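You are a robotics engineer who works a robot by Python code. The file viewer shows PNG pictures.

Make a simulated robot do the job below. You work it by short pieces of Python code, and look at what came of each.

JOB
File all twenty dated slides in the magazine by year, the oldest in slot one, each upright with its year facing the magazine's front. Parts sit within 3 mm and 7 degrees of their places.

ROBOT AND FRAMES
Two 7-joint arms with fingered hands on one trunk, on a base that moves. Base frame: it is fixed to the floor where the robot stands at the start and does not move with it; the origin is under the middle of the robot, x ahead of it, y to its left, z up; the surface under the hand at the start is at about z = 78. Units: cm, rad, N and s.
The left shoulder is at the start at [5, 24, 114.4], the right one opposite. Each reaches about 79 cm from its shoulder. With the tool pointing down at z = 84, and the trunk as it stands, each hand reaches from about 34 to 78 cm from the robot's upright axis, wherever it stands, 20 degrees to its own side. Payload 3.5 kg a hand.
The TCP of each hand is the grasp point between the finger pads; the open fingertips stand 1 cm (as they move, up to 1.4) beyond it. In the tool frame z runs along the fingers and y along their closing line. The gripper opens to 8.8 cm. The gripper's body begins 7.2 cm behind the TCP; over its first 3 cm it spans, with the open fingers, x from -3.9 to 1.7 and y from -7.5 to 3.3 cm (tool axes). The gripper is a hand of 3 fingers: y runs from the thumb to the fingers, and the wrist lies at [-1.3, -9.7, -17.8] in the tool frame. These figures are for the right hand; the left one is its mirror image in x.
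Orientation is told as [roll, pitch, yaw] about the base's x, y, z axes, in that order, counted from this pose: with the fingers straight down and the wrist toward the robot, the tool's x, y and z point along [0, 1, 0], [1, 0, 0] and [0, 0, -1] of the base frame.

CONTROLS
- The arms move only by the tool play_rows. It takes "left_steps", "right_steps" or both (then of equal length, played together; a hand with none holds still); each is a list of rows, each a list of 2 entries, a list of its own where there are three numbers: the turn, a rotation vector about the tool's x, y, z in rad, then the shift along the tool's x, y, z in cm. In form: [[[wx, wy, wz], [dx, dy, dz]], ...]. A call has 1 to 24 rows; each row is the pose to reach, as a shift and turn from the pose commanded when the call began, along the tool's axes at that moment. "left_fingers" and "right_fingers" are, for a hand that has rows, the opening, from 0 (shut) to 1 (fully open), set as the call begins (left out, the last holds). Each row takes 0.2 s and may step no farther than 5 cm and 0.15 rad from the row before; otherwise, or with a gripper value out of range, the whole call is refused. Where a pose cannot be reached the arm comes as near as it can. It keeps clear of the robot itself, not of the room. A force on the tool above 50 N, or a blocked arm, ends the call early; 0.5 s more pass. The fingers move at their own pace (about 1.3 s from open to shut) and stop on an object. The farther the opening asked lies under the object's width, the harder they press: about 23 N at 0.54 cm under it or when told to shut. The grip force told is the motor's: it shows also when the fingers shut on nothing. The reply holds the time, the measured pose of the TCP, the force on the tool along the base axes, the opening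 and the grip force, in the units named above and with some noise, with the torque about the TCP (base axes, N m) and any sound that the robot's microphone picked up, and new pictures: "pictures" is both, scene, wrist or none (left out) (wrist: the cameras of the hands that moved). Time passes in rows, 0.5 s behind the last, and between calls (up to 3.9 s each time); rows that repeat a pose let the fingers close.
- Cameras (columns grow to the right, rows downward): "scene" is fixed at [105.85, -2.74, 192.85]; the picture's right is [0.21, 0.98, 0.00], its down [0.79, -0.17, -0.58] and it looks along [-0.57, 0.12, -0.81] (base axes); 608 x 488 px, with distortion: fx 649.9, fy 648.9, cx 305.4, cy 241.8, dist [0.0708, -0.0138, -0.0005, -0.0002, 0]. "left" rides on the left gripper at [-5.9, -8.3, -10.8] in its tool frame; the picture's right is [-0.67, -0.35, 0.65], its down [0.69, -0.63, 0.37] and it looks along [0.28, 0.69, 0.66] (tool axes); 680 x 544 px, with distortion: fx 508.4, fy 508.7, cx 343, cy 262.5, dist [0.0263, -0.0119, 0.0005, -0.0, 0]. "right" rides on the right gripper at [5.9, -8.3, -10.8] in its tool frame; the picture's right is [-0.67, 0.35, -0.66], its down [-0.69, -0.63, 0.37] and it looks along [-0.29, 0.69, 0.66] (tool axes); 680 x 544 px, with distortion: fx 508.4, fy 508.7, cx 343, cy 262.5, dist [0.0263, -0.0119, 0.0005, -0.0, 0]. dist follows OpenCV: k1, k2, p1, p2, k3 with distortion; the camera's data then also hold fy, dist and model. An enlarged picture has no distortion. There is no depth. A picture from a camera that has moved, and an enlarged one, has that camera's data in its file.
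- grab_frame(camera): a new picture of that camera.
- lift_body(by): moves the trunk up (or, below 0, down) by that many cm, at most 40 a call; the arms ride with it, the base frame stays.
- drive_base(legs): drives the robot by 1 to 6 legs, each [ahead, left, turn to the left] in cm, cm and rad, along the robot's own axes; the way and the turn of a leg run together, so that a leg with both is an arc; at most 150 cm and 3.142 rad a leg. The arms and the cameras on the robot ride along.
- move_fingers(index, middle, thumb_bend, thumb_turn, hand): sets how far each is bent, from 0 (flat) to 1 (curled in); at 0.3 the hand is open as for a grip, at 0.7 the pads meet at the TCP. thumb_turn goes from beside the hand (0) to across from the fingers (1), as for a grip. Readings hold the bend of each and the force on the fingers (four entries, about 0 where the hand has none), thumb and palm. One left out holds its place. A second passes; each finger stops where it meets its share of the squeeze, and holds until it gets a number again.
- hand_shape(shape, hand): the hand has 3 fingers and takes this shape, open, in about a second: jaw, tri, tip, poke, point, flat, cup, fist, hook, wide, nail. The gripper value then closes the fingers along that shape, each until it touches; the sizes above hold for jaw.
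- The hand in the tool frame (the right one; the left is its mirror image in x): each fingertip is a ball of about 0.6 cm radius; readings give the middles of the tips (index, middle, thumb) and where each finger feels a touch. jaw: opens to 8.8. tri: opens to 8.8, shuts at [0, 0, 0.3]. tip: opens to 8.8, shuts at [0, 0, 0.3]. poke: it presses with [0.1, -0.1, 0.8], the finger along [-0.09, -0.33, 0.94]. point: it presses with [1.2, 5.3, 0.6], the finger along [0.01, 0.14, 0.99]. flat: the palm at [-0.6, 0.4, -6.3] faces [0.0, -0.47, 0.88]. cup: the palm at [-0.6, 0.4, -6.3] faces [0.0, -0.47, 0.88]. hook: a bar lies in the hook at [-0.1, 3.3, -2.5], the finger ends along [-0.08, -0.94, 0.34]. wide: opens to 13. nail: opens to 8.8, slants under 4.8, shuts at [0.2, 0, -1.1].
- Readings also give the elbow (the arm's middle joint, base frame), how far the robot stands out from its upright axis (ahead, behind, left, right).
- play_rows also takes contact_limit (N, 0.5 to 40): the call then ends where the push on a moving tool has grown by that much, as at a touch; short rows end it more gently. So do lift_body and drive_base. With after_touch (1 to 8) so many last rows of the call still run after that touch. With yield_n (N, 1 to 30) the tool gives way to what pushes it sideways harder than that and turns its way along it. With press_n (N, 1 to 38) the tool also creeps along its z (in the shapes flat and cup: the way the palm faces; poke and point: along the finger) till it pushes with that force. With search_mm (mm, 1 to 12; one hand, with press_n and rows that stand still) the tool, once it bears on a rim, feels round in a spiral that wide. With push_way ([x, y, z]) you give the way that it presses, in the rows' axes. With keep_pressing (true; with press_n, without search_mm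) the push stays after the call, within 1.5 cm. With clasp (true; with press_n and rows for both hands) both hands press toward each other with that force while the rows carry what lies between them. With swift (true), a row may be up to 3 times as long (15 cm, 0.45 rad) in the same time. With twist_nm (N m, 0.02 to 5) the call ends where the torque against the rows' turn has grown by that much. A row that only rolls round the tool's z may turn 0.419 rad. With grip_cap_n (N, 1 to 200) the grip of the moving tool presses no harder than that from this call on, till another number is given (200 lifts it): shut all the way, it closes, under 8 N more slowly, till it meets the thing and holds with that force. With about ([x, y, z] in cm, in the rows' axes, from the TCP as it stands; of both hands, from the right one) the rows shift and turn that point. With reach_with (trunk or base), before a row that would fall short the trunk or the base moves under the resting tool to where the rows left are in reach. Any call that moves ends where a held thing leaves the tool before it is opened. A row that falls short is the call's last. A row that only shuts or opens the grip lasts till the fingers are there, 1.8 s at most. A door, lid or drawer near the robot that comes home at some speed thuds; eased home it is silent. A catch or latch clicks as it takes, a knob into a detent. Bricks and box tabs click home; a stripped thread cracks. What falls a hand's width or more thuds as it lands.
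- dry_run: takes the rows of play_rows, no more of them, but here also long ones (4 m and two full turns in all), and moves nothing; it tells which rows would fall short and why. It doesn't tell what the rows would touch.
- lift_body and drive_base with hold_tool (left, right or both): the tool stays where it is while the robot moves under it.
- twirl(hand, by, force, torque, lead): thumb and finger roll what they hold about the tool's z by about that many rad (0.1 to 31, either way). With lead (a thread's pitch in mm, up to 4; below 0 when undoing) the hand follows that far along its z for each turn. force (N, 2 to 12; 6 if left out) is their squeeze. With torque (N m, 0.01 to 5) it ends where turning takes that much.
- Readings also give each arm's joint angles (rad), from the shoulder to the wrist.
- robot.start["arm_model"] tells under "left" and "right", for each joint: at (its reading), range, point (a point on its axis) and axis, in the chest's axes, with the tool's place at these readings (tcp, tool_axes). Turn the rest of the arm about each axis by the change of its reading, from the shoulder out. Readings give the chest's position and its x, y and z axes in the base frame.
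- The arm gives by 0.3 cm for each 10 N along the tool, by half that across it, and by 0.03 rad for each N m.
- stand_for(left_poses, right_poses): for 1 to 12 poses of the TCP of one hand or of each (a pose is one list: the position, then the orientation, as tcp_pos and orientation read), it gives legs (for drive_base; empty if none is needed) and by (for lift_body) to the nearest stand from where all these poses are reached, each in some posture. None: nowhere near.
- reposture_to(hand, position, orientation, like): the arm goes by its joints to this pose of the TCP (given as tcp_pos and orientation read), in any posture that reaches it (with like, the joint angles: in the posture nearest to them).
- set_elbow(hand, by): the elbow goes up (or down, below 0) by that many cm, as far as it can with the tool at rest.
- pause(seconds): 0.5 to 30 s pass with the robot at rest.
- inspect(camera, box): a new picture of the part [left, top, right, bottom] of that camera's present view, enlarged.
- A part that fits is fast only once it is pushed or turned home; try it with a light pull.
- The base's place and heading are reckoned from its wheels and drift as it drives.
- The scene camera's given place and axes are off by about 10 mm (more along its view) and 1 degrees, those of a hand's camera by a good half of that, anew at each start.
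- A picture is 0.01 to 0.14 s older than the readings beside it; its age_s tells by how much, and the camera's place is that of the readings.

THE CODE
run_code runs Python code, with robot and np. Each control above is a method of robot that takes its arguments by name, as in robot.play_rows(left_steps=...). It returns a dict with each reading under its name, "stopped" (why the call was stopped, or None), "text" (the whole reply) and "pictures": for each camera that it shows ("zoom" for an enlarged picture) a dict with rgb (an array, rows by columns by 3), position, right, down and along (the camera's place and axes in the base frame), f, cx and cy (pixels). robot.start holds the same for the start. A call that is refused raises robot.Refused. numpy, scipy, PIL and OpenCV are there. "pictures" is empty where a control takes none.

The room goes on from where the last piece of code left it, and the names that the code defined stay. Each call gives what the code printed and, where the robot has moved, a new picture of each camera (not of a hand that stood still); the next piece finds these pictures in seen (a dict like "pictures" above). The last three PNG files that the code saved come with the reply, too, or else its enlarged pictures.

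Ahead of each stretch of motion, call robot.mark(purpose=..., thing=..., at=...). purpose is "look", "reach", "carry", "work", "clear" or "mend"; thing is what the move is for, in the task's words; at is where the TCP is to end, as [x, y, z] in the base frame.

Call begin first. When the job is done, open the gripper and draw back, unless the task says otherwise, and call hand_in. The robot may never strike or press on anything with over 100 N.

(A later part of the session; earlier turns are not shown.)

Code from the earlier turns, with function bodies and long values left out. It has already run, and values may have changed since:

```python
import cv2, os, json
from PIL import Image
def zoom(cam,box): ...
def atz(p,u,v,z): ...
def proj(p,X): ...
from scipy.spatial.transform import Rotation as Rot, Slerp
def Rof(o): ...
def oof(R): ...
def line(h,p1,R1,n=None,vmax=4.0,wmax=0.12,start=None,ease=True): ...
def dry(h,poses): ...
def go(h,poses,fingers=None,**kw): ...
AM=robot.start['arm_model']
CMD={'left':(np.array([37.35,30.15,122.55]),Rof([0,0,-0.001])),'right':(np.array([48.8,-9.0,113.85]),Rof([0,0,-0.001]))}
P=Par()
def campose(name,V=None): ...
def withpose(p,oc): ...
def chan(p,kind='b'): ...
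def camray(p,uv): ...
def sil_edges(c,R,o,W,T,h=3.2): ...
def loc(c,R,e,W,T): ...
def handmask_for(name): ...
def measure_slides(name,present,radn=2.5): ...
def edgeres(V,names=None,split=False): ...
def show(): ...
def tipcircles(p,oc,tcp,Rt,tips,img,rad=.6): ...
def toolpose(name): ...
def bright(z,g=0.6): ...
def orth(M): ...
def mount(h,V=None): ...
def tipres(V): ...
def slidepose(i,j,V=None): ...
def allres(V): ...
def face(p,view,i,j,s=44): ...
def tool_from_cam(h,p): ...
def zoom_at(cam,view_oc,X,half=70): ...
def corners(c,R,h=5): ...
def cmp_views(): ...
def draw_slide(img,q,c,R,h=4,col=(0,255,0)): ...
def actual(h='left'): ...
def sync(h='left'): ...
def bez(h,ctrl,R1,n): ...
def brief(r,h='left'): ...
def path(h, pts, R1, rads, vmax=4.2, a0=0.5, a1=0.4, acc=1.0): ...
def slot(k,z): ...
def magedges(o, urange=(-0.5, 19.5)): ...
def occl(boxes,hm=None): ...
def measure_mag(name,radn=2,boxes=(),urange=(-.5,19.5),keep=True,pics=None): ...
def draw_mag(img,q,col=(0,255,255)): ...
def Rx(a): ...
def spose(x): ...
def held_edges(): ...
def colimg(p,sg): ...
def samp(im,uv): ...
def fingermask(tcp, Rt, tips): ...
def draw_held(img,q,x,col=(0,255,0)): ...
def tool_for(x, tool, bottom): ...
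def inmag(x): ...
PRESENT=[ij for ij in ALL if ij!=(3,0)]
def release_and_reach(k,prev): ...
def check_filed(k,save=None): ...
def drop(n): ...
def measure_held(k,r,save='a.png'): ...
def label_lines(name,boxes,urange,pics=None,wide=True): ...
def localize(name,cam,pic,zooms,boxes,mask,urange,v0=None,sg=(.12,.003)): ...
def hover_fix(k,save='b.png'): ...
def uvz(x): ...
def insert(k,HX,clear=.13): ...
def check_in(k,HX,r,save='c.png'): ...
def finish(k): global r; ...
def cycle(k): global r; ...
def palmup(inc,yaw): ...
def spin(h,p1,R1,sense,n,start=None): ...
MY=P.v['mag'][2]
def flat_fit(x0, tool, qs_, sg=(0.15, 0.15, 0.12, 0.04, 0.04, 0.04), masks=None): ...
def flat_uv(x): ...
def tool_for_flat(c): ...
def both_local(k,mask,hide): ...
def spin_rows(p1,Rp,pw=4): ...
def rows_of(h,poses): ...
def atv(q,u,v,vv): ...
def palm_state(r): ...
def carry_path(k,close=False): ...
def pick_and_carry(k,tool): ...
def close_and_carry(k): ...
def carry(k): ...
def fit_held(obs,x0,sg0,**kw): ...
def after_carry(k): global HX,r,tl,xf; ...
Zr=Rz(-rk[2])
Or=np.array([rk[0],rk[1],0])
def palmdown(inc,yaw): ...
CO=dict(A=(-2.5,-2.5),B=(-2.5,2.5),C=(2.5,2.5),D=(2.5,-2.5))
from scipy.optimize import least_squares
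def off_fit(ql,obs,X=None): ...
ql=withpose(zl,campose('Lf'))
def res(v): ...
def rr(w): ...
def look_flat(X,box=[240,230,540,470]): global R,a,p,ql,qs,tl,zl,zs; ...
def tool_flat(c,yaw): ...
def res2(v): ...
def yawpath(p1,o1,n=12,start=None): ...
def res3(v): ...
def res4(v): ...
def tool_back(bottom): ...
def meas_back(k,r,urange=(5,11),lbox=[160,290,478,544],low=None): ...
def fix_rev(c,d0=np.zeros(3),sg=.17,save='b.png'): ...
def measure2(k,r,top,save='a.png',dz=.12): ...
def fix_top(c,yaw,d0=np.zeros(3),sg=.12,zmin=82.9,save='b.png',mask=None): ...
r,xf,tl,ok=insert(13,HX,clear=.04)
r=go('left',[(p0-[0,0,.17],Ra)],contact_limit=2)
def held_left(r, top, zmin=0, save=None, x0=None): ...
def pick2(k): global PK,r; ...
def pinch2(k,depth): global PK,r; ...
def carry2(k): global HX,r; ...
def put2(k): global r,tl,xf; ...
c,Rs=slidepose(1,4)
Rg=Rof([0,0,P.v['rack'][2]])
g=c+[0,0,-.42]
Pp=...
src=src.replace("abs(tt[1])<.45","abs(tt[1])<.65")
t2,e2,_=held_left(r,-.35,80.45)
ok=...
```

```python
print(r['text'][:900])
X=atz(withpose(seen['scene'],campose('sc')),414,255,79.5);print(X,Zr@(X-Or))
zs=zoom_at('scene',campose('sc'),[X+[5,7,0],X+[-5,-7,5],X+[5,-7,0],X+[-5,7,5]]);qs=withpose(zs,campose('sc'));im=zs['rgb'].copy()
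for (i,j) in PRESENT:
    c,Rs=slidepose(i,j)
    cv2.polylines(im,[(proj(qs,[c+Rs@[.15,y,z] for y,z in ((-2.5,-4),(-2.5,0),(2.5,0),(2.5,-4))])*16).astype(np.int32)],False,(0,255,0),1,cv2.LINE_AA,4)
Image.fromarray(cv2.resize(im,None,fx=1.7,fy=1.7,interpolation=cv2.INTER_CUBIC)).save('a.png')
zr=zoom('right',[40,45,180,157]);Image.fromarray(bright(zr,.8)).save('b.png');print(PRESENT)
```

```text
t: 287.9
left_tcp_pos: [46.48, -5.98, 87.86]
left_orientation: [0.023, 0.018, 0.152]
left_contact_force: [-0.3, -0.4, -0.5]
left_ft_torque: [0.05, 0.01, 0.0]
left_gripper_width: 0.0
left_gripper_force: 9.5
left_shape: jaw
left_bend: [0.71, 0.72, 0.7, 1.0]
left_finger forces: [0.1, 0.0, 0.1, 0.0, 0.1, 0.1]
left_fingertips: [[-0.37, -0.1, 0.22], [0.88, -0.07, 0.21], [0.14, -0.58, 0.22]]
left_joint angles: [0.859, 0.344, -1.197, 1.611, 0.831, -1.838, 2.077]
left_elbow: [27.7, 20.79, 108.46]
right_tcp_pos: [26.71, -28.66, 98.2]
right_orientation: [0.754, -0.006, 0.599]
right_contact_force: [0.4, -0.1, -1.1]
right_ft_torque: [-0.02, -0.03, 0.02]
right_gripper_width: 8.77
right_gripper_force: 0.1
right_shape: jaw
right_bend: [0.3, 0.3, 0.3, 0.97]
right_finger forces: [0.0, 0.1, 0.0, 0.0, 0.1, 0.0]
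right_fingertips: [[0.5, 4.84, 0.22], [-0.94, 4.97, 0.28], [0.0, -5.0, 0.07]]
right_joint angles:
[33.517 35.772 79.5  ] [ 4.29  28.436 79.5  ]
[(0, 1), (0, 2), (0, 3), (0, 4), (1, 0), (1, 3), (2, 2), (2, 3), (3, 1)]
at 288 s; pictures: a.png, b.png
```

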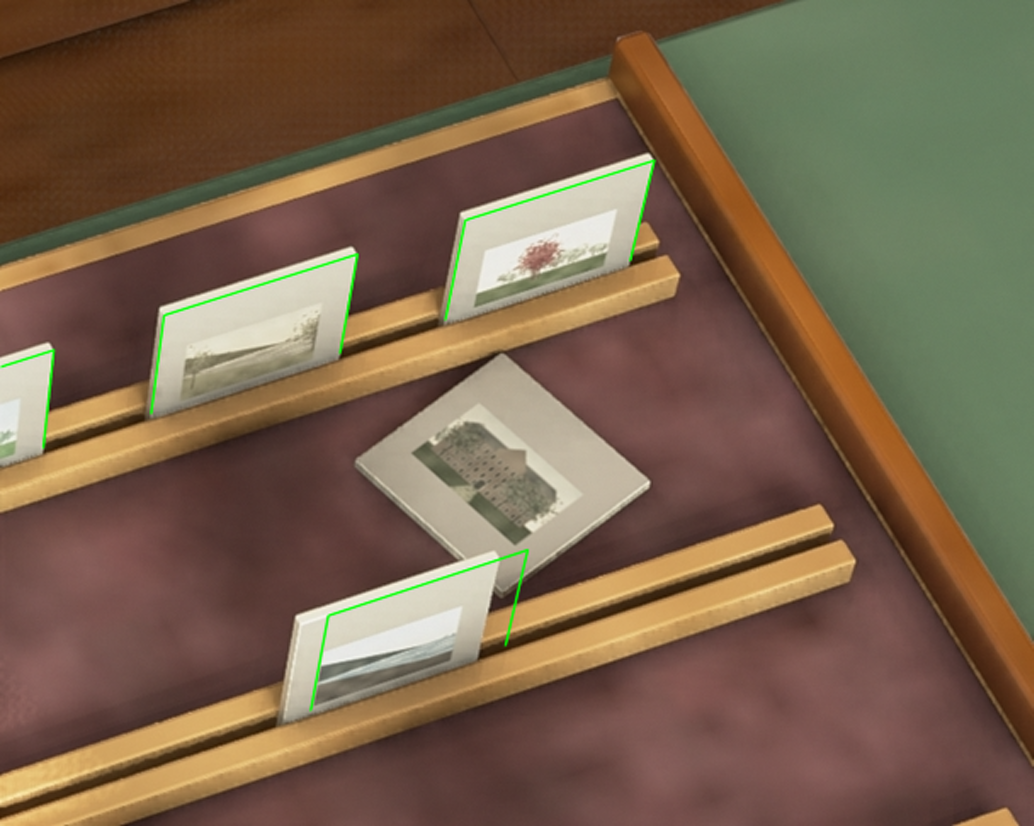

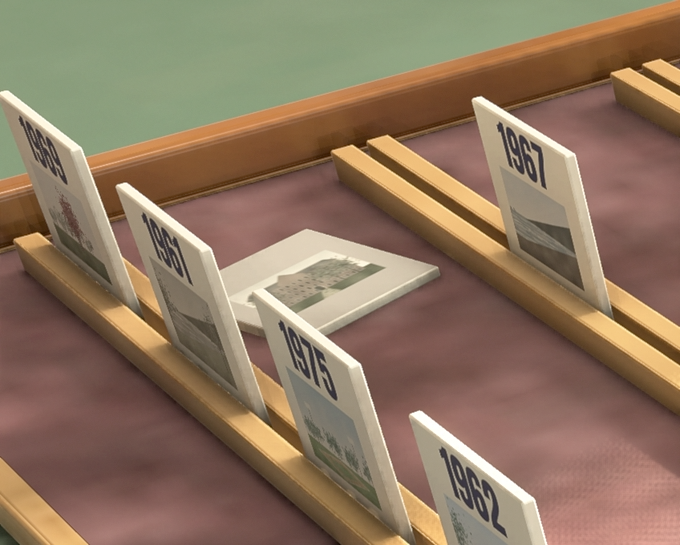

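```python
C=np.array([atz(qs,u/1.7,v/1.7,79.48) for u,v in [(503,353),(650,482),(502,592),(355,461)]]);print([np.round(Zr@(x-Or),2) for x in C],[round(np.linalg.norm(C[i]-C[i-1]),2) for i in range(4)])
cc=C.mean(0);Tv=(C[0]+C[1]-C[2]-C[3]);Sv=(C[0]+C[3]-C[1]-C[2]);ya=np.arctan2(Tv[1],Tv[0]);yb=np.arctan2(Sv[1],Sv[0])-np.pi/2;yb=ya+((yb-ya+np.pi)%(2*np.pi)-np.pi)
X6=np.r_[cc[:2],79.33,0,0,(ya+yb)/2];print(X6,np.degrees([ya,yb])-np.degrees(P.v['rack'][2]),Zr@(X6[:3]-Or))
qr=withpose(zr,campose('Rf'));c,Rs=spose(X6);print([proj(qr,c+Rs@[x,y,.15])[0].round(0).tolist() for x,y in CO.values()])
e=[atz(qs,u/1.7,v/1.7,84.2) for u,v in [(297,617),(498,555)]];print('1967 top ends',[np.round(Zr@(x-Or),2) for x in e],Zr@(slidepose(1,3)[0]-Or))
print('rack end',Zr@(atz(qs,849/1.7,540/1.7,80.17)-Or),'rim',Zr@(atz(qs,915/1.7,570/1.7,80.5)-Or))
RY=P.v['rack'][2];y0=X6[5]-np.pi;y1=RY
def clear_min(p,R,half=2.8):
    B=[(p+R@[0,s*y,z],rad) for s in (1,-1) for y,z,rad in ((half,-1.1,.65),(half+1.0,-1.9,.85),(half+1.9,-2.8,1.0),(half+1.6,-4.5,1.0))];out=[]
    for (i,j) in [(0,3),(0,4),(1,3)]:
        c=Zr@(slidepose(i,j)[0]-Or)+([0,-.8,0] if (i,j)==(1,3) else 0)
        out.append(round(min(np.linalg.norm(np.maximum(np.abs(Zr@(b-Or)-(c-[0,0,2.5]))-[.25,2.5,2.5],0))-rad for b,rad in B),2))
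    return out
print('at pinch',clear_min(np.r_[X6[:2],78.9],Rof([0,0,y0]),3.25))
cE=Or+Zr.T@[8.95,31.0,0]
for s in np.linspace(0,1,7):
    q=Zr@(X6[:3]-Or);pp=Or+Zr.T@[q[0]+(8.95-q[0])*s,q[1]+(31-q[1])*min(1,1.5*s),80.3];print(round(s,2),clear_min(pp,Rof([0,0,y0+(y1-y0)*s])))
sync();h0=np.r_[X6[:2],88];R0_=Rof([0,0,y0])
print(dry('left',[(CMD['left'][0]+[0,0,2],CMD['left'][1])]+line('left',h0+[0,0,1],R0_,n=8)+[(np.r_[X6[:2],78.7],R0_),(np.r_[X6[:2],80.3],R0_),(cE+[0,0,80.3],Rof([0,0,y1])),(cE+[0,0,79.7],Rof([0,0,y1]))]))
```

```text
[array([ 1.14, 29.96, 79.48]), array([ 5.84, 31.56, 79.48]), array([ 7.42, 26.85, 79.48]), array([ 2.75, 25.23, 79.48])] [np.float64(5.0), np.float64(4.96), np.float64(4.96), np.float64(4.94)]
[33.52  35.735 79.33   0.     0.     2.046] [108.705 108.964] [ 4.287 28.399 79.33 ]
[[433.0, 252.0], [292.0, 324.0], [156.0, 282.0], [301.0, 213.0]]
1967 top ends [array([ 8.98, 20.29, 84.2 ]), array([ 9.08, 25.28, 84.2 ])] [ 9.022 23.459 84.201]
rack end [ 9.398 34.867 80.17 ] rim [10.883 35.747 80.5  ]
at pinch [np.float64(4.44), np.float64(1.37), np.float64(1.82)]
0.0 [np.float64(4.29), np.float64(1.52), np.float64(1.97)]
0.17 [np.float64(5.63), np.float64(1.41), np.float64(0.31)]
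0.33 [np.float64(6.23), np.float64(1.41), np.float64(0.08)]
0.5 [np.float64(6.51), np.float64(1.55), np.float64(1.72)]
0.67 [np.float64(6.49), np.float64(1.84), np.float64(3.64)]
0.83 [np.float64(5.86), np.float64(2.32), np.float64(4.85)]
1.0 [np.float64(5.44), np.float64(3.0), np.float64(5.7)]
every row is in reach
left fingertips at the last pose, as now bent (base frame): [[37.6, 38.4, 79.4], [37.4, 39.7, 79.4], [37.1, 38.9, 79.4]]
at 288 s; pictures: scene
```

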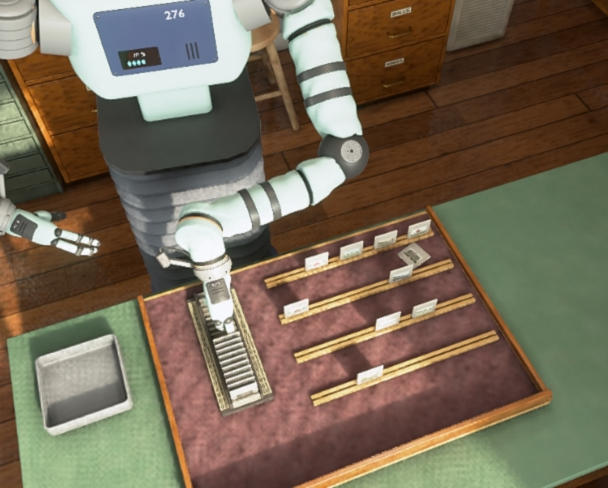

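```python
robot.mark(purpose='mend',thing='fallen slide 1976',at=[float(X6[0]),float(X6[1]),79.0])
r=robot.hand_shape(shape='nail',hand='left');sync();a=CMD['left'][0]
Pp=path('left',[np.r_[a[:2]+[-1,4],89.0],np.r_[X6[:2],89.0],np.r_[X6[:2],82.0]],R0_,[(2,2),(4,3)],vmax=4.0,a0=.7,acc=.9)
# finish the turn before sinking between the racks
Ra=CMD['left'][1];w_=Rot.from_matrix(Ra.T@R0_).as_rotvec();n1=max(i for i,x in enumerate(Pp) if x[0][2]>87)
Pp=[(x[0],Ra@Rot.from_rotvec(w_*min(1,(i+.5)/(n1+.5))).as_matrix()) for i,x in enumerate(Pp)]
t=dry('left',Pp);print(len(Pp),n1,t[:60])
if 'every row' in t:
    r=go('left',Pp,fingers=5.4/8.8);brief(r);print(r['left_joint angles'])
    look_flat(X6,[280,250,560,474])
```

```text
17 12 every row is in reach
left fingertips at the last pose, as n
{'stopped': None, 't': 293.5, 'tcp_pos': [33.39, 35.55, 82.1], 'orientation': [-0.003, 0.0, -1.097], 'contact_force': [0.2, 0.6, -1.3], 'gripper_width': 5.38, 'gripper_force': 0.0, 'finger forces': [0.0, 0.0, 0.0, 0.0, 0.1, 0.0], 'fingertips': [[0.03, 3.23, -0.66], [0.74, -0.33, -3.96], [0.0, -3.34, -0.75]], 'elbow': [18.39, 43.56, 126.44]}
   > left joints allow a turn about the tool's z of: [3.84, -0.524]
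[1.082, 1.391, -2.185, 1.504, 0.185, 0.6, 0.501]
[33.484 35.669 82.078] [-0.003 -0.    -1.095]
[[297.7, 83.5], [491.0, 379.5], [503.2, 384.1], [187.5, 622.7], [202.5, 623.7]]
at 293 s; pictures: scene, left, a.png, c.png
```

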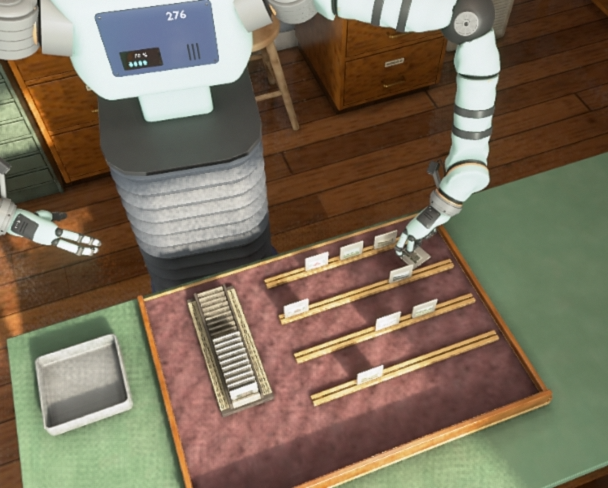

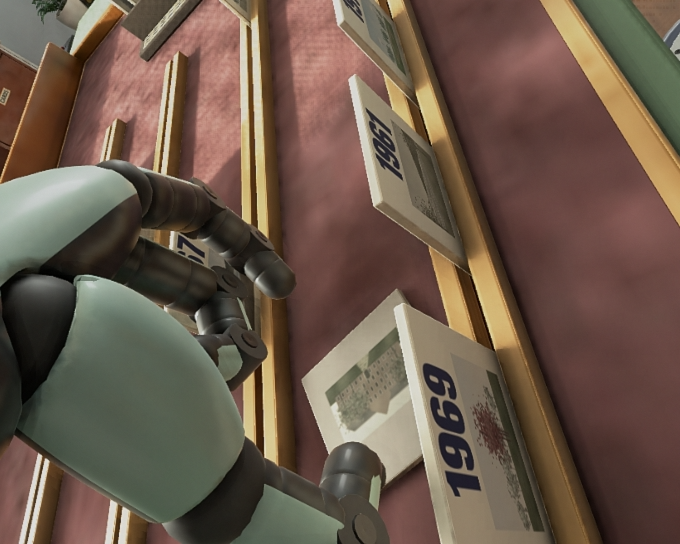

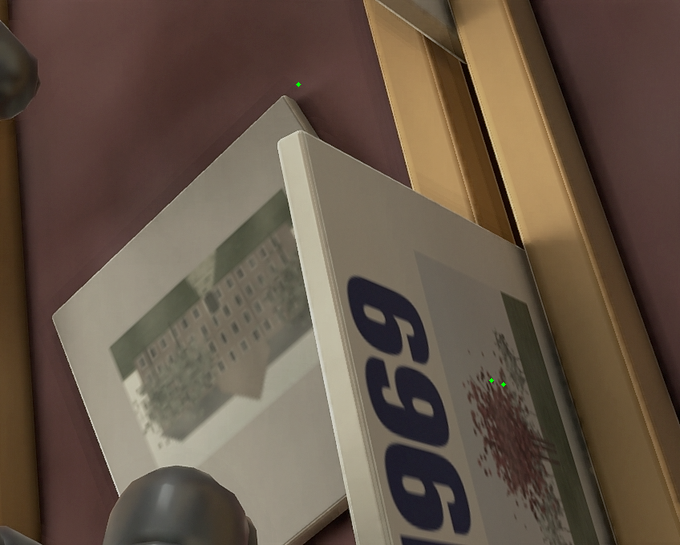

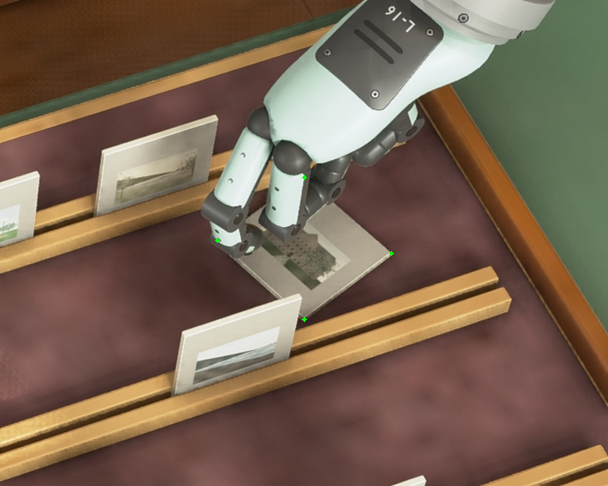

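```python
c,Rs=spose(X6);c9,R9=slidepose(0,4)
def off_pts(ql,pts,lines=(),sg=.25):
    def f(d):
        out=[(proj(ql,X-d)[0]-uv)/s for X,uv,s in pts];out=list(np.concatenate(out))
        for A,B,uv in lines:
            e=proj(ql,[A-d,B-d]);t=(e[1]-e[0])/np.linalg.norm(e[1]-e[0]);out.append((t[0]*(uv[1]-e[0][1])-t[1]*(uv[0]-e[0][0]))/2)
        return np.r_[out,d/sg]
    S=least_squares(f,np.zeros(3));print('offset',S.x,np.round(S.fun,1));return S.x
dH=off_pts(ql,[(c+Rs@[-2.5,2.5,.15],(284,94),2),(c+Rs@[-2.5,-2.5,.15],(51,315),2),(c9+R9@[.15,-2.5,0],(277,142),6),(c9+R9@[-.15,-2.5,0],(301,130),6)],[(c+Rs@[2.5,2.5,.15],c+Rs@[2.5,-2.5,.15],(320,517))])
CMD['left']=(tl[0]+dH,tl[1]);print('hand rel slide',Rs.T@(CMD['left'][0]-c))
if np.abs(dH).max()<.45:
    g=np.r_[c[:2]+(R0_@[0,.05,0])[:2],79.45]
    Pp=line('left',g+[0,0,1.3],R0_,n=3,ease=False);Pp+=line('left',g,R0_,n=3,start=Pp[-1],ease=False)
    r=go('left',Pp,contact_limit=2);brief(r);print(r.get('left_touch'))
    look_flat(X6,[220,210,500,434]);print(proj(ql,c+Rs@[-2.5,-2.5,.15]))
```

```text
offset [-0.194 -0.144 -0.089] [-0.4  0.3 -0.2  0.1  0.4 -0.2  1.  -0.5 -0.2 -0.8 -0.6 -0.4]
hand rel slide [-0.082  0.3    2.659]
{'stopped': None, 't': 295.1, 'tcp_pos': [33.74, 35.88, 79.48], 'orientation': [-0.004, -0.002, -1.097], 'contact_force': [-0.1, 0.2, -0.8], 'gripper_width': 5.38, 'gripper_force': 0.1, 'finger forces': [0.0, 0.0, 0.0, 0.0, 0.0, 0.1], 'fingertips': [[0.03, 3.23, -0.66], [0.74, -0.33, -3.96], [0.0, -3.34, -0.75]], 'elbow': [19.02, 42.85, 123.9]}
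   > left joints allow a turn about the tool's z of: [3.84, -0.524]
None
[33.577 35.778 79.408] [-0.002 -0.002 -1.096]
[[327.0, 99.8], [515.6, 415.5], [531.6, 421.8], [185.5, 697.4], [204.7, 698.8]]
[[ 79.504 351.02 ]]
at 295 s; pictures: scene, left, a.png, c.png
```

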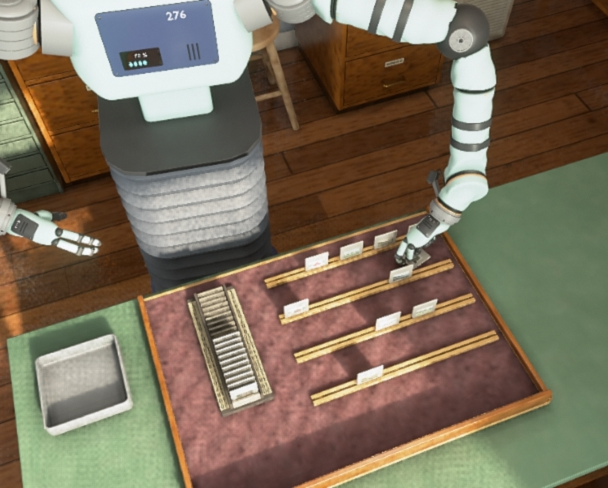

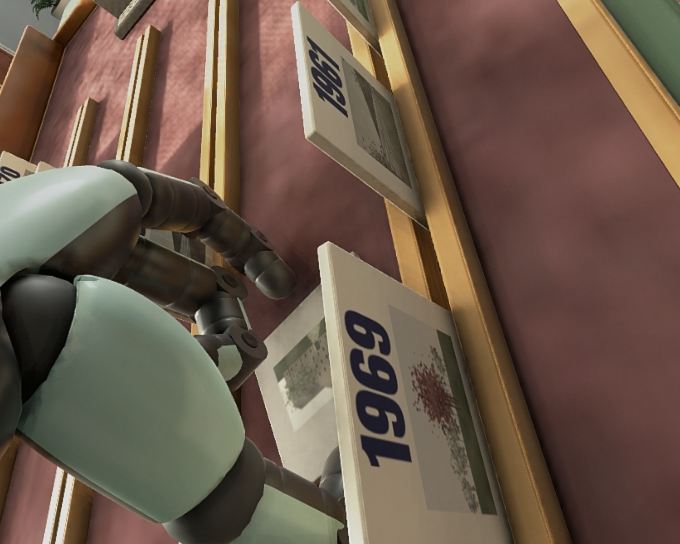

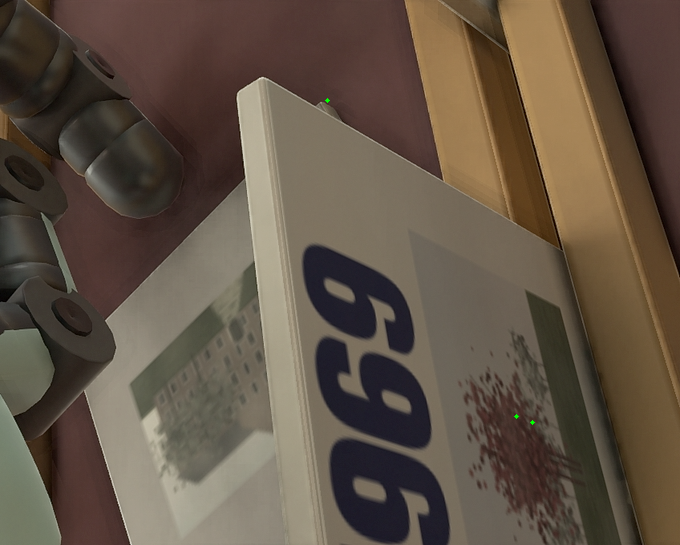

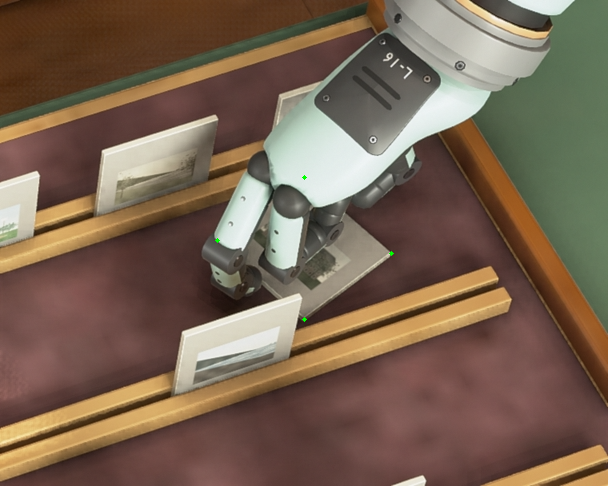

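```python
def show(r):
    T=np.array(r['left_tcp_pos'])+np.array(r['left_fingertips'])@Rof(r['left_orientation']).T
    print(r['t'],r['left_tcp_pos'],r['left_gripper_width'],r['left_finger forces'],r['left_contact_force'],'tips',r['left_fingertips'][0],r['left_fingertips'][2],'z',T[[0,2],2].round(2),'touch',r.get('left_touch'),r['stopped'])
r=go('left',[CMD['left']]*3,press_n=3);show(r)
r=go('left',[CMD['left']]*4,fingers=4.55/8.8,press_n=3,grip_cap_n=7);show(r)
r=go('left',[CMD['left']]*3,fingers=0.0,press_n=3,grip_cap_n=7);show(r)
look_flat(X6,[220,210,500,434])
```

```text
296.0 [33.65, 35.73, 79.02] 5.36 [0.8, 0.0, 0.0, 0.1, 0.2, 0.0] [0.6, 0.3, 1.3] tips [0.03, 3.23, -0.66] [-0.01, -3.43, -0.82] z [79.69 79.83] touch [[-0.33, 3.25, -0.06], None, [0.36, -3.1, -0.17]] None
298.6 [33.68, 35.72, 78.88] 4.45 [1.6, 0.1, 0.0, 0.0, 2.4, 0.0] [-0.2, 2.2, 3.8] tips [0.02, 2.83, -1.05] [-0.01, -2.81, -1.17] z [79.93 80.05] touch [[0.0, 2.53, -0.75], None, [0.05, -2.44, -0.7]] None
299.4 [33.66, 35.75, 78.9] 4.35 [4.2, 0.0, 0.0, 0.0, 5.1, 0.0] [-0.4, -0.3, 2.5] tips [0.02, 2.83, -1.05] [0.05, -2.82, -1.12] z [79.95 80.02] touch [[0.3, 2.48, -0.6], None, [0.1, -2.53, -0.52]] None
[33.716 35.78  78.918] [-0.001 -0.001 -1.095]
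[[310.4, 80.7], [500.8, 402.5], [517.6, 409.1], [162.0, 694.0], [182.1, 695.5]]
at 299 s; pictures: scene, left, a.png, c.png
```

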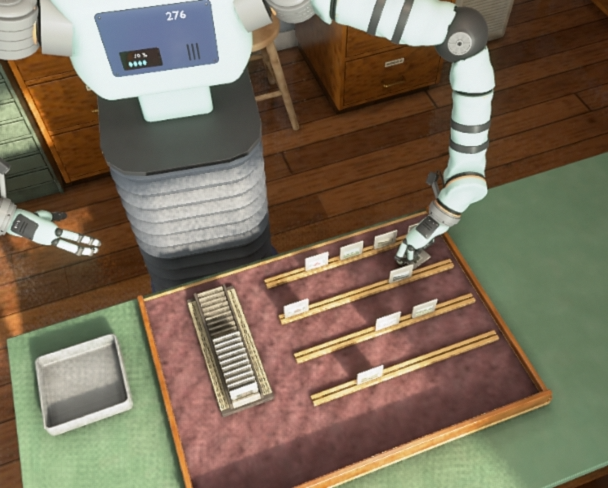

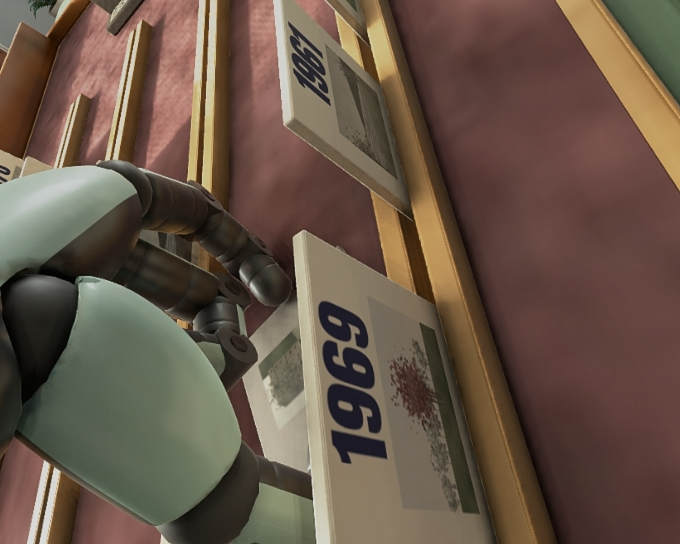

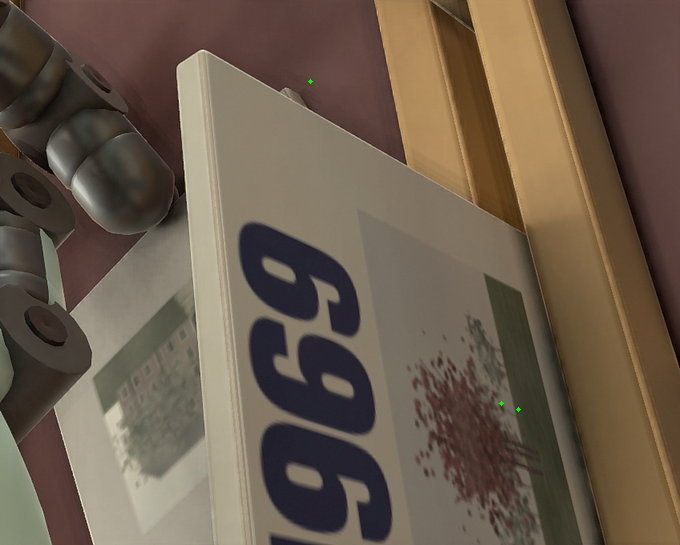

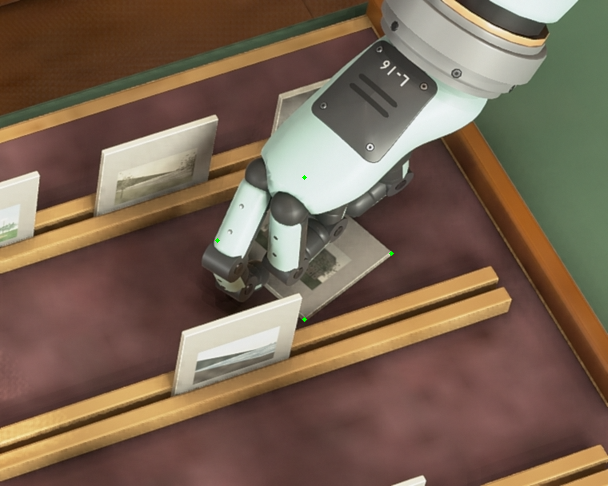

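```python
CMD['left']=(tl[0]+[-.15,-.08,0],R0_);p0=CMD['left'][0].copy();q=Zr@(p0-Or);zt=p0[2]+1.8
Pt=[];N=20
for i in range(1,N+1):
    s=i/N;sm=lambda x:np.clip(x,0,1)**2*(3-2*np.clip(x,0,1))
    fl=sm(s/.5);fn=sm((s-.12)/.83);fy=np.clip((s-.15)/.85,0,1);fy=.5*fy+.5*sm(fy)
    Pt.append((Or+Zr.T@[q[0]+(8.95-q[0])*fn,q[1]+(31.0-q[1])*fl,zt],Rof([0,0,y0+(y1-y0)*fy])))
cl=np.array([clear_min(*x) for x in Pt]);print(cl.min(0),max(np.linalg.norm(Rot.from_matrix(A[1].T@B[1]).as_rotvec()) for A,B in zip(Pt,Pt[1:])))
Pl=[(p0+[0,0,h],R0_) for h in (.3,.8,1.35,1.8)]
t=dry('left',Pl+Pt);print(t[:40])
if cl.min()>.9 and 'every row' in t:
    robot.mark(purpose='mend',thing='slide 1976 onto rack 2, to tip it up',at=(Pt[-1][0]-[0,0,.85]).tolist())
    r=go('left',Pl);show(r);f=r['left_finger forces']
    Image.fromarray(bright(zoom('right',[40,45,180,157]),.8)).save('d.png')
    if not r['stopped'] and min(f[0],f[4])>2.5:
        r=go('left',Pt);show(r);f=r['left_finger forces']
        X7=np.r_[Pt[-1][0][:2],81.1,0,0,y1+np.pi];look_flat(X7,[240,230,540,470]);Image.fromarray(bright(zoom('right',[60,35,200,147]),.8)).save('b.png')
```

```text
[4.33 1.45 0.68] 0.09126575247444348
every row is in reach
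left fingertips at
at 299 s; pictures: scene
```

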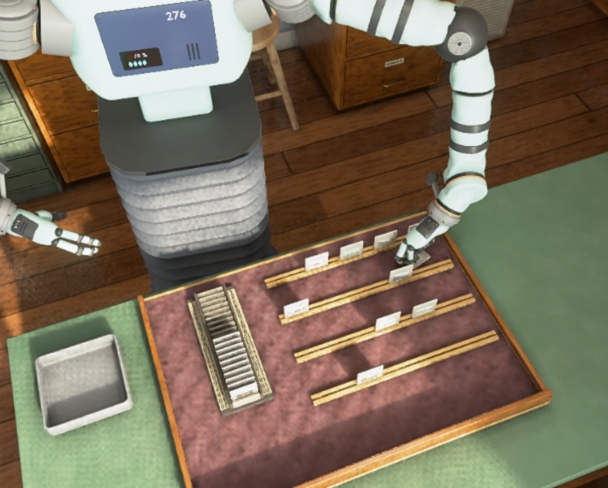

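```python
Pt=[];N=20
for i in range(1,N+1):
    s=i/N
    fl=sm(s/.42);fn=sm((s-.18)/.77);fy=np.clip((s-.2)/.8,0,1);fy=.55*fy+.45*sm(fy)
    Pt.append((Or+Zr.T@[q[0]+(8.95-q[0])*fn,q[1]+(31.1-q[1])*fl,zt],Rof([0,0,y0+(y1-y0)*fy])))
cl=np.array([clear_min(*x) for x in Pt]);print(cl.min(0),max(np.linalg.norm(Rot.from_matrix(A[1].T@B[1]).as_rotvec()) for A,B in zip(Pt,Pt[1:])))
t=dry('left',Pl+Pt);print(t[:40])
if cl.min()>.9 and 'every row' in t:
    robot.mark(purpose='mend',thing='slide 1976 onto rack 2, to tip it up',at=(Pt[-1][0]-[0,0,.85]).tolist())
    r=go('left',Pl);show(r);f=r['left_finger forces']
    Image.fromarray(bright(zoom('right',[40,45,180,157]),.8)).save('d.png')
    if not r['stopped'] and min(f[0],f[4])>2.5:
        r=go('left',Pt);show(r);f=r['left_finger forces']
        X7=np.r_[Pt[-1][0][:2],81.1,0,0,y1+np.pi];look_flat(X7,[240,230,540,470]);Image.fromarray(bright(zoom('right',[60,35,200,147]),.8)).save('b.png')
```

```text
[4.33 1.55 1.21] 0.09482335872867022
every row is in reach
left fingertips at
300.5 [33.62, 35.7, 80.56] 4.32 [6.5, 0.0, 0.0, 0.0, 6.4, 0.1] [0.0, -0.8, -0.8] tips [-0.09, 2.82, -1.0] [0.05, -2.82, -1.12] z [81.56 81.68] touch [[0.32, 2.6, -0.51], None, [0.16, -2.41, -0.42]] None
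STOPPED stopped in row 17 (left hand): the held thing left the tool; the commanded pose is now the measured one
304.2 [36.98, 38.76, 80.4] 2.57 [0.0, 0.0, 0.0, 0.0, 0.1, 0.0] [0.7, 0.5, -0.2] tips [-0.14, 1.68, -1.12] [-0.1, -2.03, -1.17] z [81.5  81.59] touch None stopped in row 17 (left hand): the held thing left the tool; the commanded pose is now the measured one
[36.905 38.867 80.356] [-0.009  0.011 -0.219]
[[110.7, 34.5], [338.3, 183.5], [353.8, 191.3], [111.0, 571.2], [129.9, 573.0]]
at 305 s; pictures: scene, left, a.png, c.png, b.png
```

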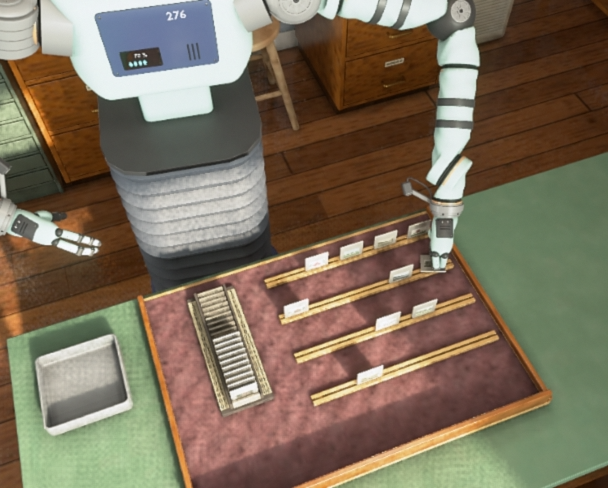

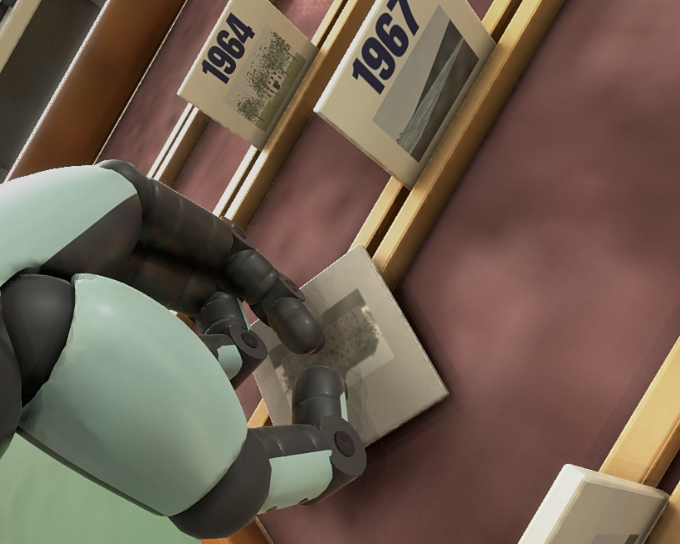

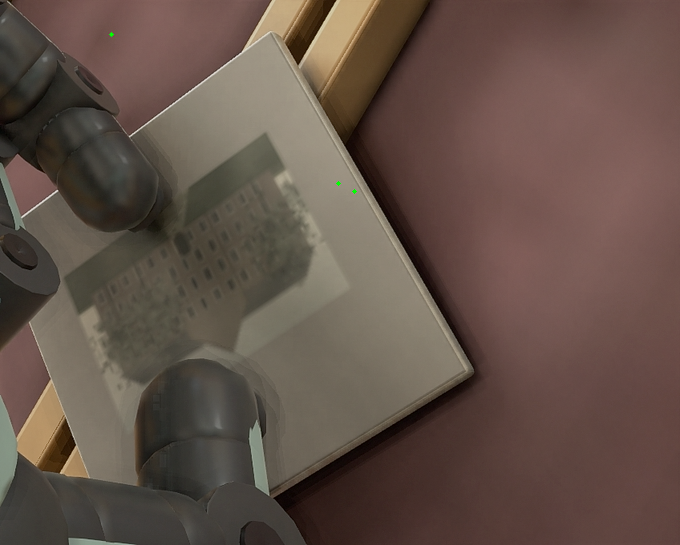

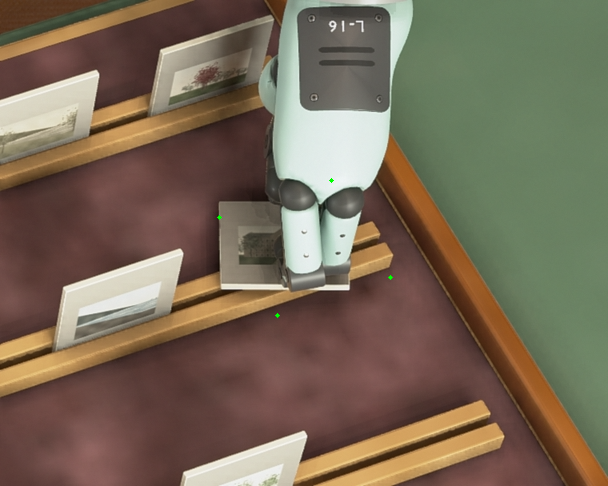

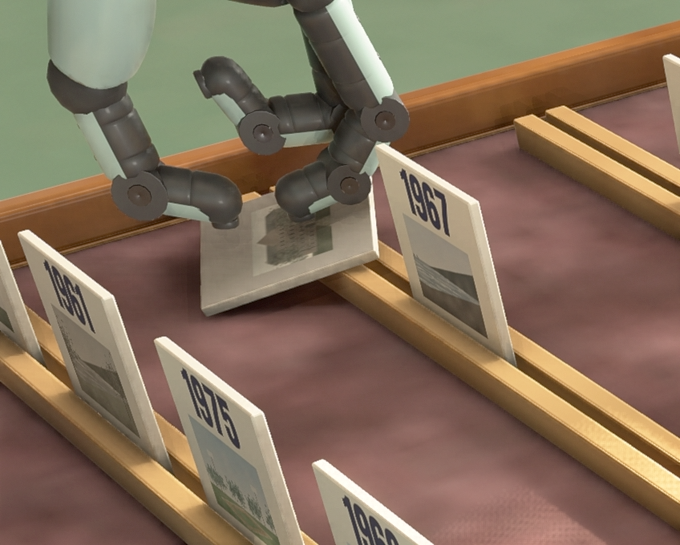

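```python
def fit_free(X0,oL,oS,oR=(),zr=None,extra=None,sgd=.2):
    qr=withpose(zr,campose('Rf')) if zr is not None else None
    def f(v):
        c,Rs=spose(v[:6]);out=[]
        for X,uv in oL: out+=list((proj(ql,c+Rs@X-v[6:9])[0]-uv)/2)
        for X,uv in oS: out+=list((proj(qs,c+Rs@X)[0]-uv)/1.5)
        for X,uv in oR: out+=list((proj(qr,c+Rs@X)[0]+v[9:11]-uv)/2.5)
        return out+list(v[6:9]/sgd)+list((v[9:11]-[6,15])/8)+(extra(c,Rs) if extra else [])
    S=least_squares(f,np.r_[X0,0,0,0,6,15]);v=S.x;print(v,np.round(S.fun,1));c,Rs=spose(v[:6])
    print('centre',Zr@(c-Or),'T angle',np.degrees(np.arctan2(*(Zr@Rs[:,0])[1::-1])),{nm:np.round(Zr@(c+Rs@[x,y,-.15]-Or),2).tolist() for nm,(x,y) in CO.items()})
    return v[:6],v[6:9]
zr=zoom('right',[60,35,200,147])
X7,dH=fit_free(np.r_[36.3,38,80.1,0,.25,np.pi-.22],[((-2.5,2.5,.15),(274,30)),((2.5,2.5,.15),(469,374))],[((2.5,2.5,.15),(219,201)),((-2.5,2.5,.15),(220,284)),((-2.5,-2.5,.15),(350,285))],[((2.5,2.5,.15),(201,308)),((-2.5,2.5,.15),(378,250)),((2.5,-2.5,.15),(201,222))],zr,extra=lambda c,Rs:[((c+Rs@[2.5,2.5,-.15])[2]-79.18)/.05])
print('hand',Zr@(tl[0]+dH-Or),oof(tl[1]))
```

```text
[36.854 38.674 80.186 -0.109  0.235  2.805 -0.17   0.007 -0.032  7.924 15.044] [-0.6  0.2  0.6 -0.1  0.1 -0.3  0.4 -0.1 -0.5  0.8  0.2  0.7 -0.8  0.4  0.5 -1.1 -0.9  0.  -0.2  0.2  0.   0.3]
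centre [ 8.014 30.821 80.186] T angle 152.3384814833172 {'A': [11.3, 31.92, 80.89], 'B': [9.11, 27.46, 80.36], 'C': [4.8, 29.72, 79.19], 'D': [7.0, 34.18, 79.72]}
hand [ 7.924 31.037 80.324] [-0.009  0.011 -0.219]
at 305 s; pictures: 905_zoom.png
```

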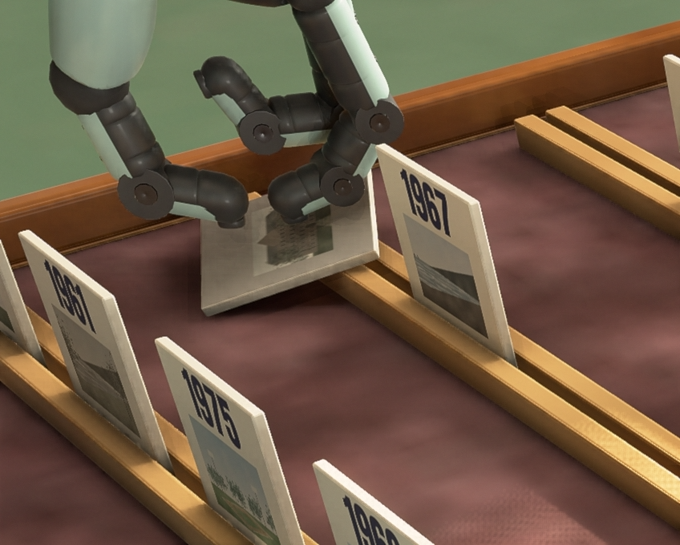

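```python
CMD['left']=(tl[0]+dH,tl[1]);p0,Ra=CMD['left'];c,Rs=spose(X7)
robot.mark(purpose='mend',thing='slide 1976: square it on rack 2',at=(c+[0,0,.4]).tolist())
Rsl=np.stack([-Rs[:,1],-Rs[:,0],-Rs[:,2]],1);print(np.linalg.det(Rsl),oof(Rsl))
gq=c+Rs@[0,-.8,.12];Rc=Rsl.copy();pc=gq-Rc@[0,0,.3]
for t in ([-.5,3.5,.3],[.95,3.5,.3],[0,-3.5,.25]):print(Zr@(pc+Rc@t-Or))
r=go('left',line('left',p0+[0,0,2.3],Ra,n=3));r=robot.hand_shape(shape='jaw',hand='left')
Pp=line('left',pc+[0,0,1.5],Rc,n=4);print(dry('left',Pp+[(pc,Rc)])[:50])
r=go('left',Pp,fingers=5.8/8.8);brief(r)
look_flat(X7,[240,230,540,470])
```

```text
1.0 [ 0.109 -0.235 -0.337]
[11.129 29.51  81.15 ]
[11.765 30.804 81.304]
[ 5.307 33.117 79.619]
every row is in reach
left fingertips at the last 
{'stopped': None, 't': 308.4, 'tcp_pos': [37.02, 39.21, 82.32], 'orientation': [0.111, -0.237, -0.333], 'contact_force': [0.3, -0.1, -0.7], 'gripper_width': 5.82, 'gripper_force': 0.1, 'finger forces': [0.0, 0.0, 0.0, 0.1, 0.1, 0.0], 'fingertips': [[-0.49, 3.41, 0.32], [0.89, 3.49, 0.28], [-0.01, -3.64, 0.18]], 'elbow': [2.71, 45.0, 116.64]}
   > left joints allow a turn about the tool's z of: [4.363, -1.92]
[37.09  39.446 82.299] [ 0.111 -0.239 -0.332]
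[[405.2, 72.2], [609.7, 360.3], [621.4, 365.5], [298.1, 608.1], [312.9, 609.3]]
at 308 s; pictures: scene, left, a.png, c.png
```

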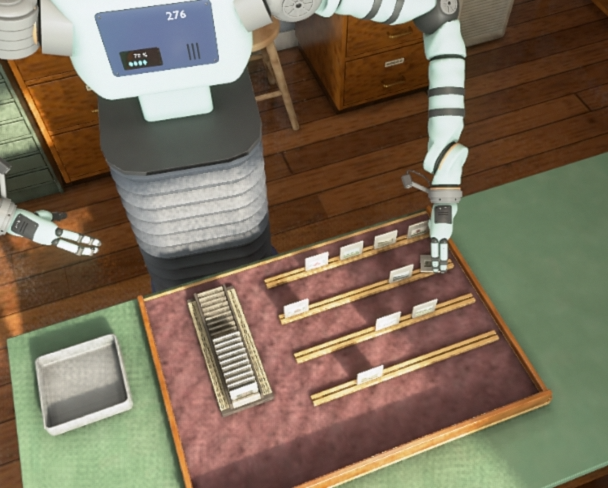

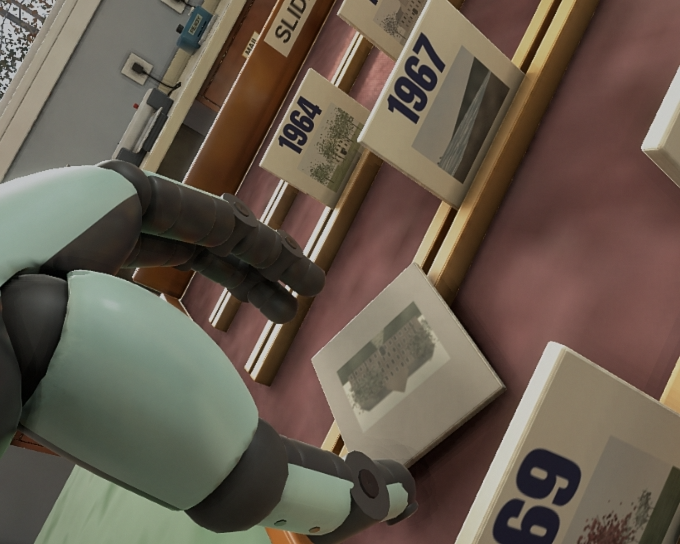

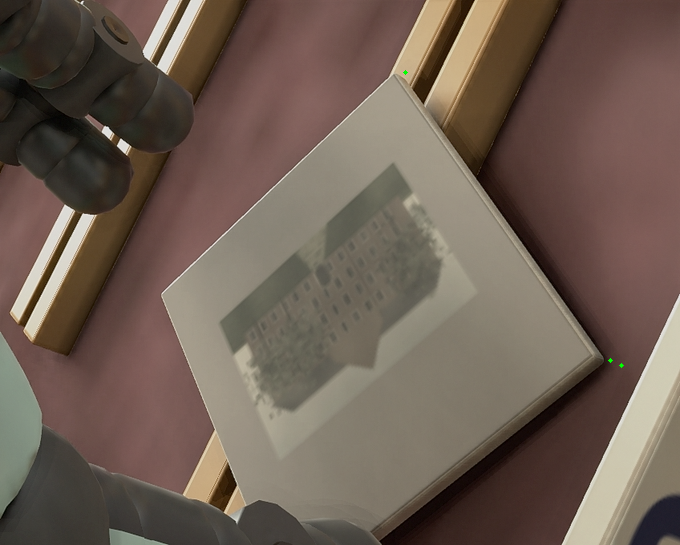

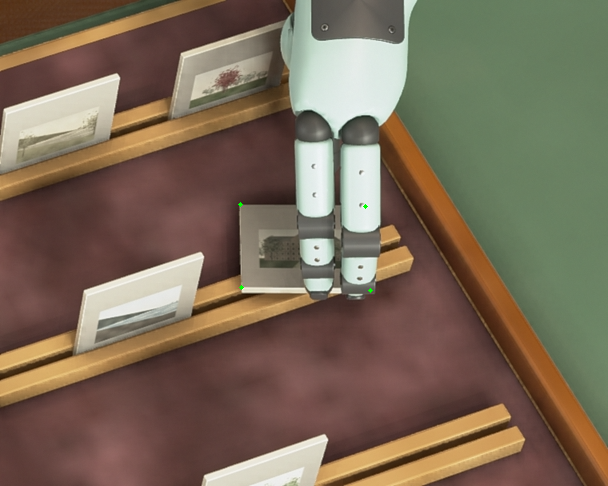

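```python
c,Rs=spose(X7)
dH=off_pts(ql,[(c+Rs@[-2.5,2.5,.15],(394,74),2),(c+Rs@[-2.5,-2.5,.15],(161,295),2),(c+Rs@[2.5,2.5,.15],(592,353),2),(c+Rs@[2.5,2.5,-.15],(604,360),2)])
CMD['left']=(tl[0]+dH,tl[1])
tipsN=np.array([[-.5,3.45,.3],[.9,3.45,.3],[0,-3.6,.22]]);want=[c+Rs@[-3.45,-.3,0],c+Rs@[-3.45,-1.7,0],c+Rs@[3.6,-.8,0]];want[2][2]=max(want[2][2],79.87)
S=least_squares(lambda v:((v[:3]+tipsN@(Rsl@Rot.from_rotvec(v[3:]).as_matrix()).T-want)*[1,1,5]).ravel(),np.r_[pc,0,0,0]);pc=S.x[:3];Rc=Rsl@Rot.from_rotvec(S.x[3:]).as_matrix();print(pc,oof(Rc))
for t in tipsN:print(Zr@(pc+Rc@t-Or),Rs.T@(pc+Rc@t-c))
r=go('left',line('left',pc,Rc,n=4),contact_limit=2);show(r)
look_flat(X7,[240,230,540,470]);print(proj(ql,c+Rs@[-2.5,-2.5,.15]))
```

```text
offset [-0.224 -0.08  -0.022] [-0.3 -1.1  0.9 -1.1 -0.1  1.3 -0.2  0.4 -0.9 -0.3 -0.1]
[37.03  39.424 80.741] [ 0.108 -0.183 -0.337]
[11.14  29.52  81.023] [-3.476 -0.301 -0.006]
[11.763 30.765 81.171] [-3.484 -1.701 -0.008]
[ 5.208 33.186 79.87 ] [ 3.558 -0.845  0.438]
STOPPED stopped in row 4 (left hand): the force on the tool changed by as much as was asked; the commanded pose now lies on the row's line, as far along as the tool got
309.9 [37.4, 39.46, 81.04] 5.87 [0.0, 0.0, 0.0, 0.0, 0.3, 0.0] [-0.1, -0.1, 0.9] tips [-0.53, 3.48, 0.25] [0.01, -3.6, 0.31] z [81.42 80.04] touch None stopped in row 4 (left hand): the force on the tool changed by as much as was asked; the commanded pose now lies on the row's line, as far along as the tool got
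[37.198 39.551 80.843] [ 0.104 -0.196 -0.341]
[[328.3, 18.4], [537.9, 309.6], [550.5, 315.1], [219.1, 579.5], [235.3, 580.3]]
[[ 89.449 259.095]]
at 310 s; pictures: scene, left, a.png, c.png
```

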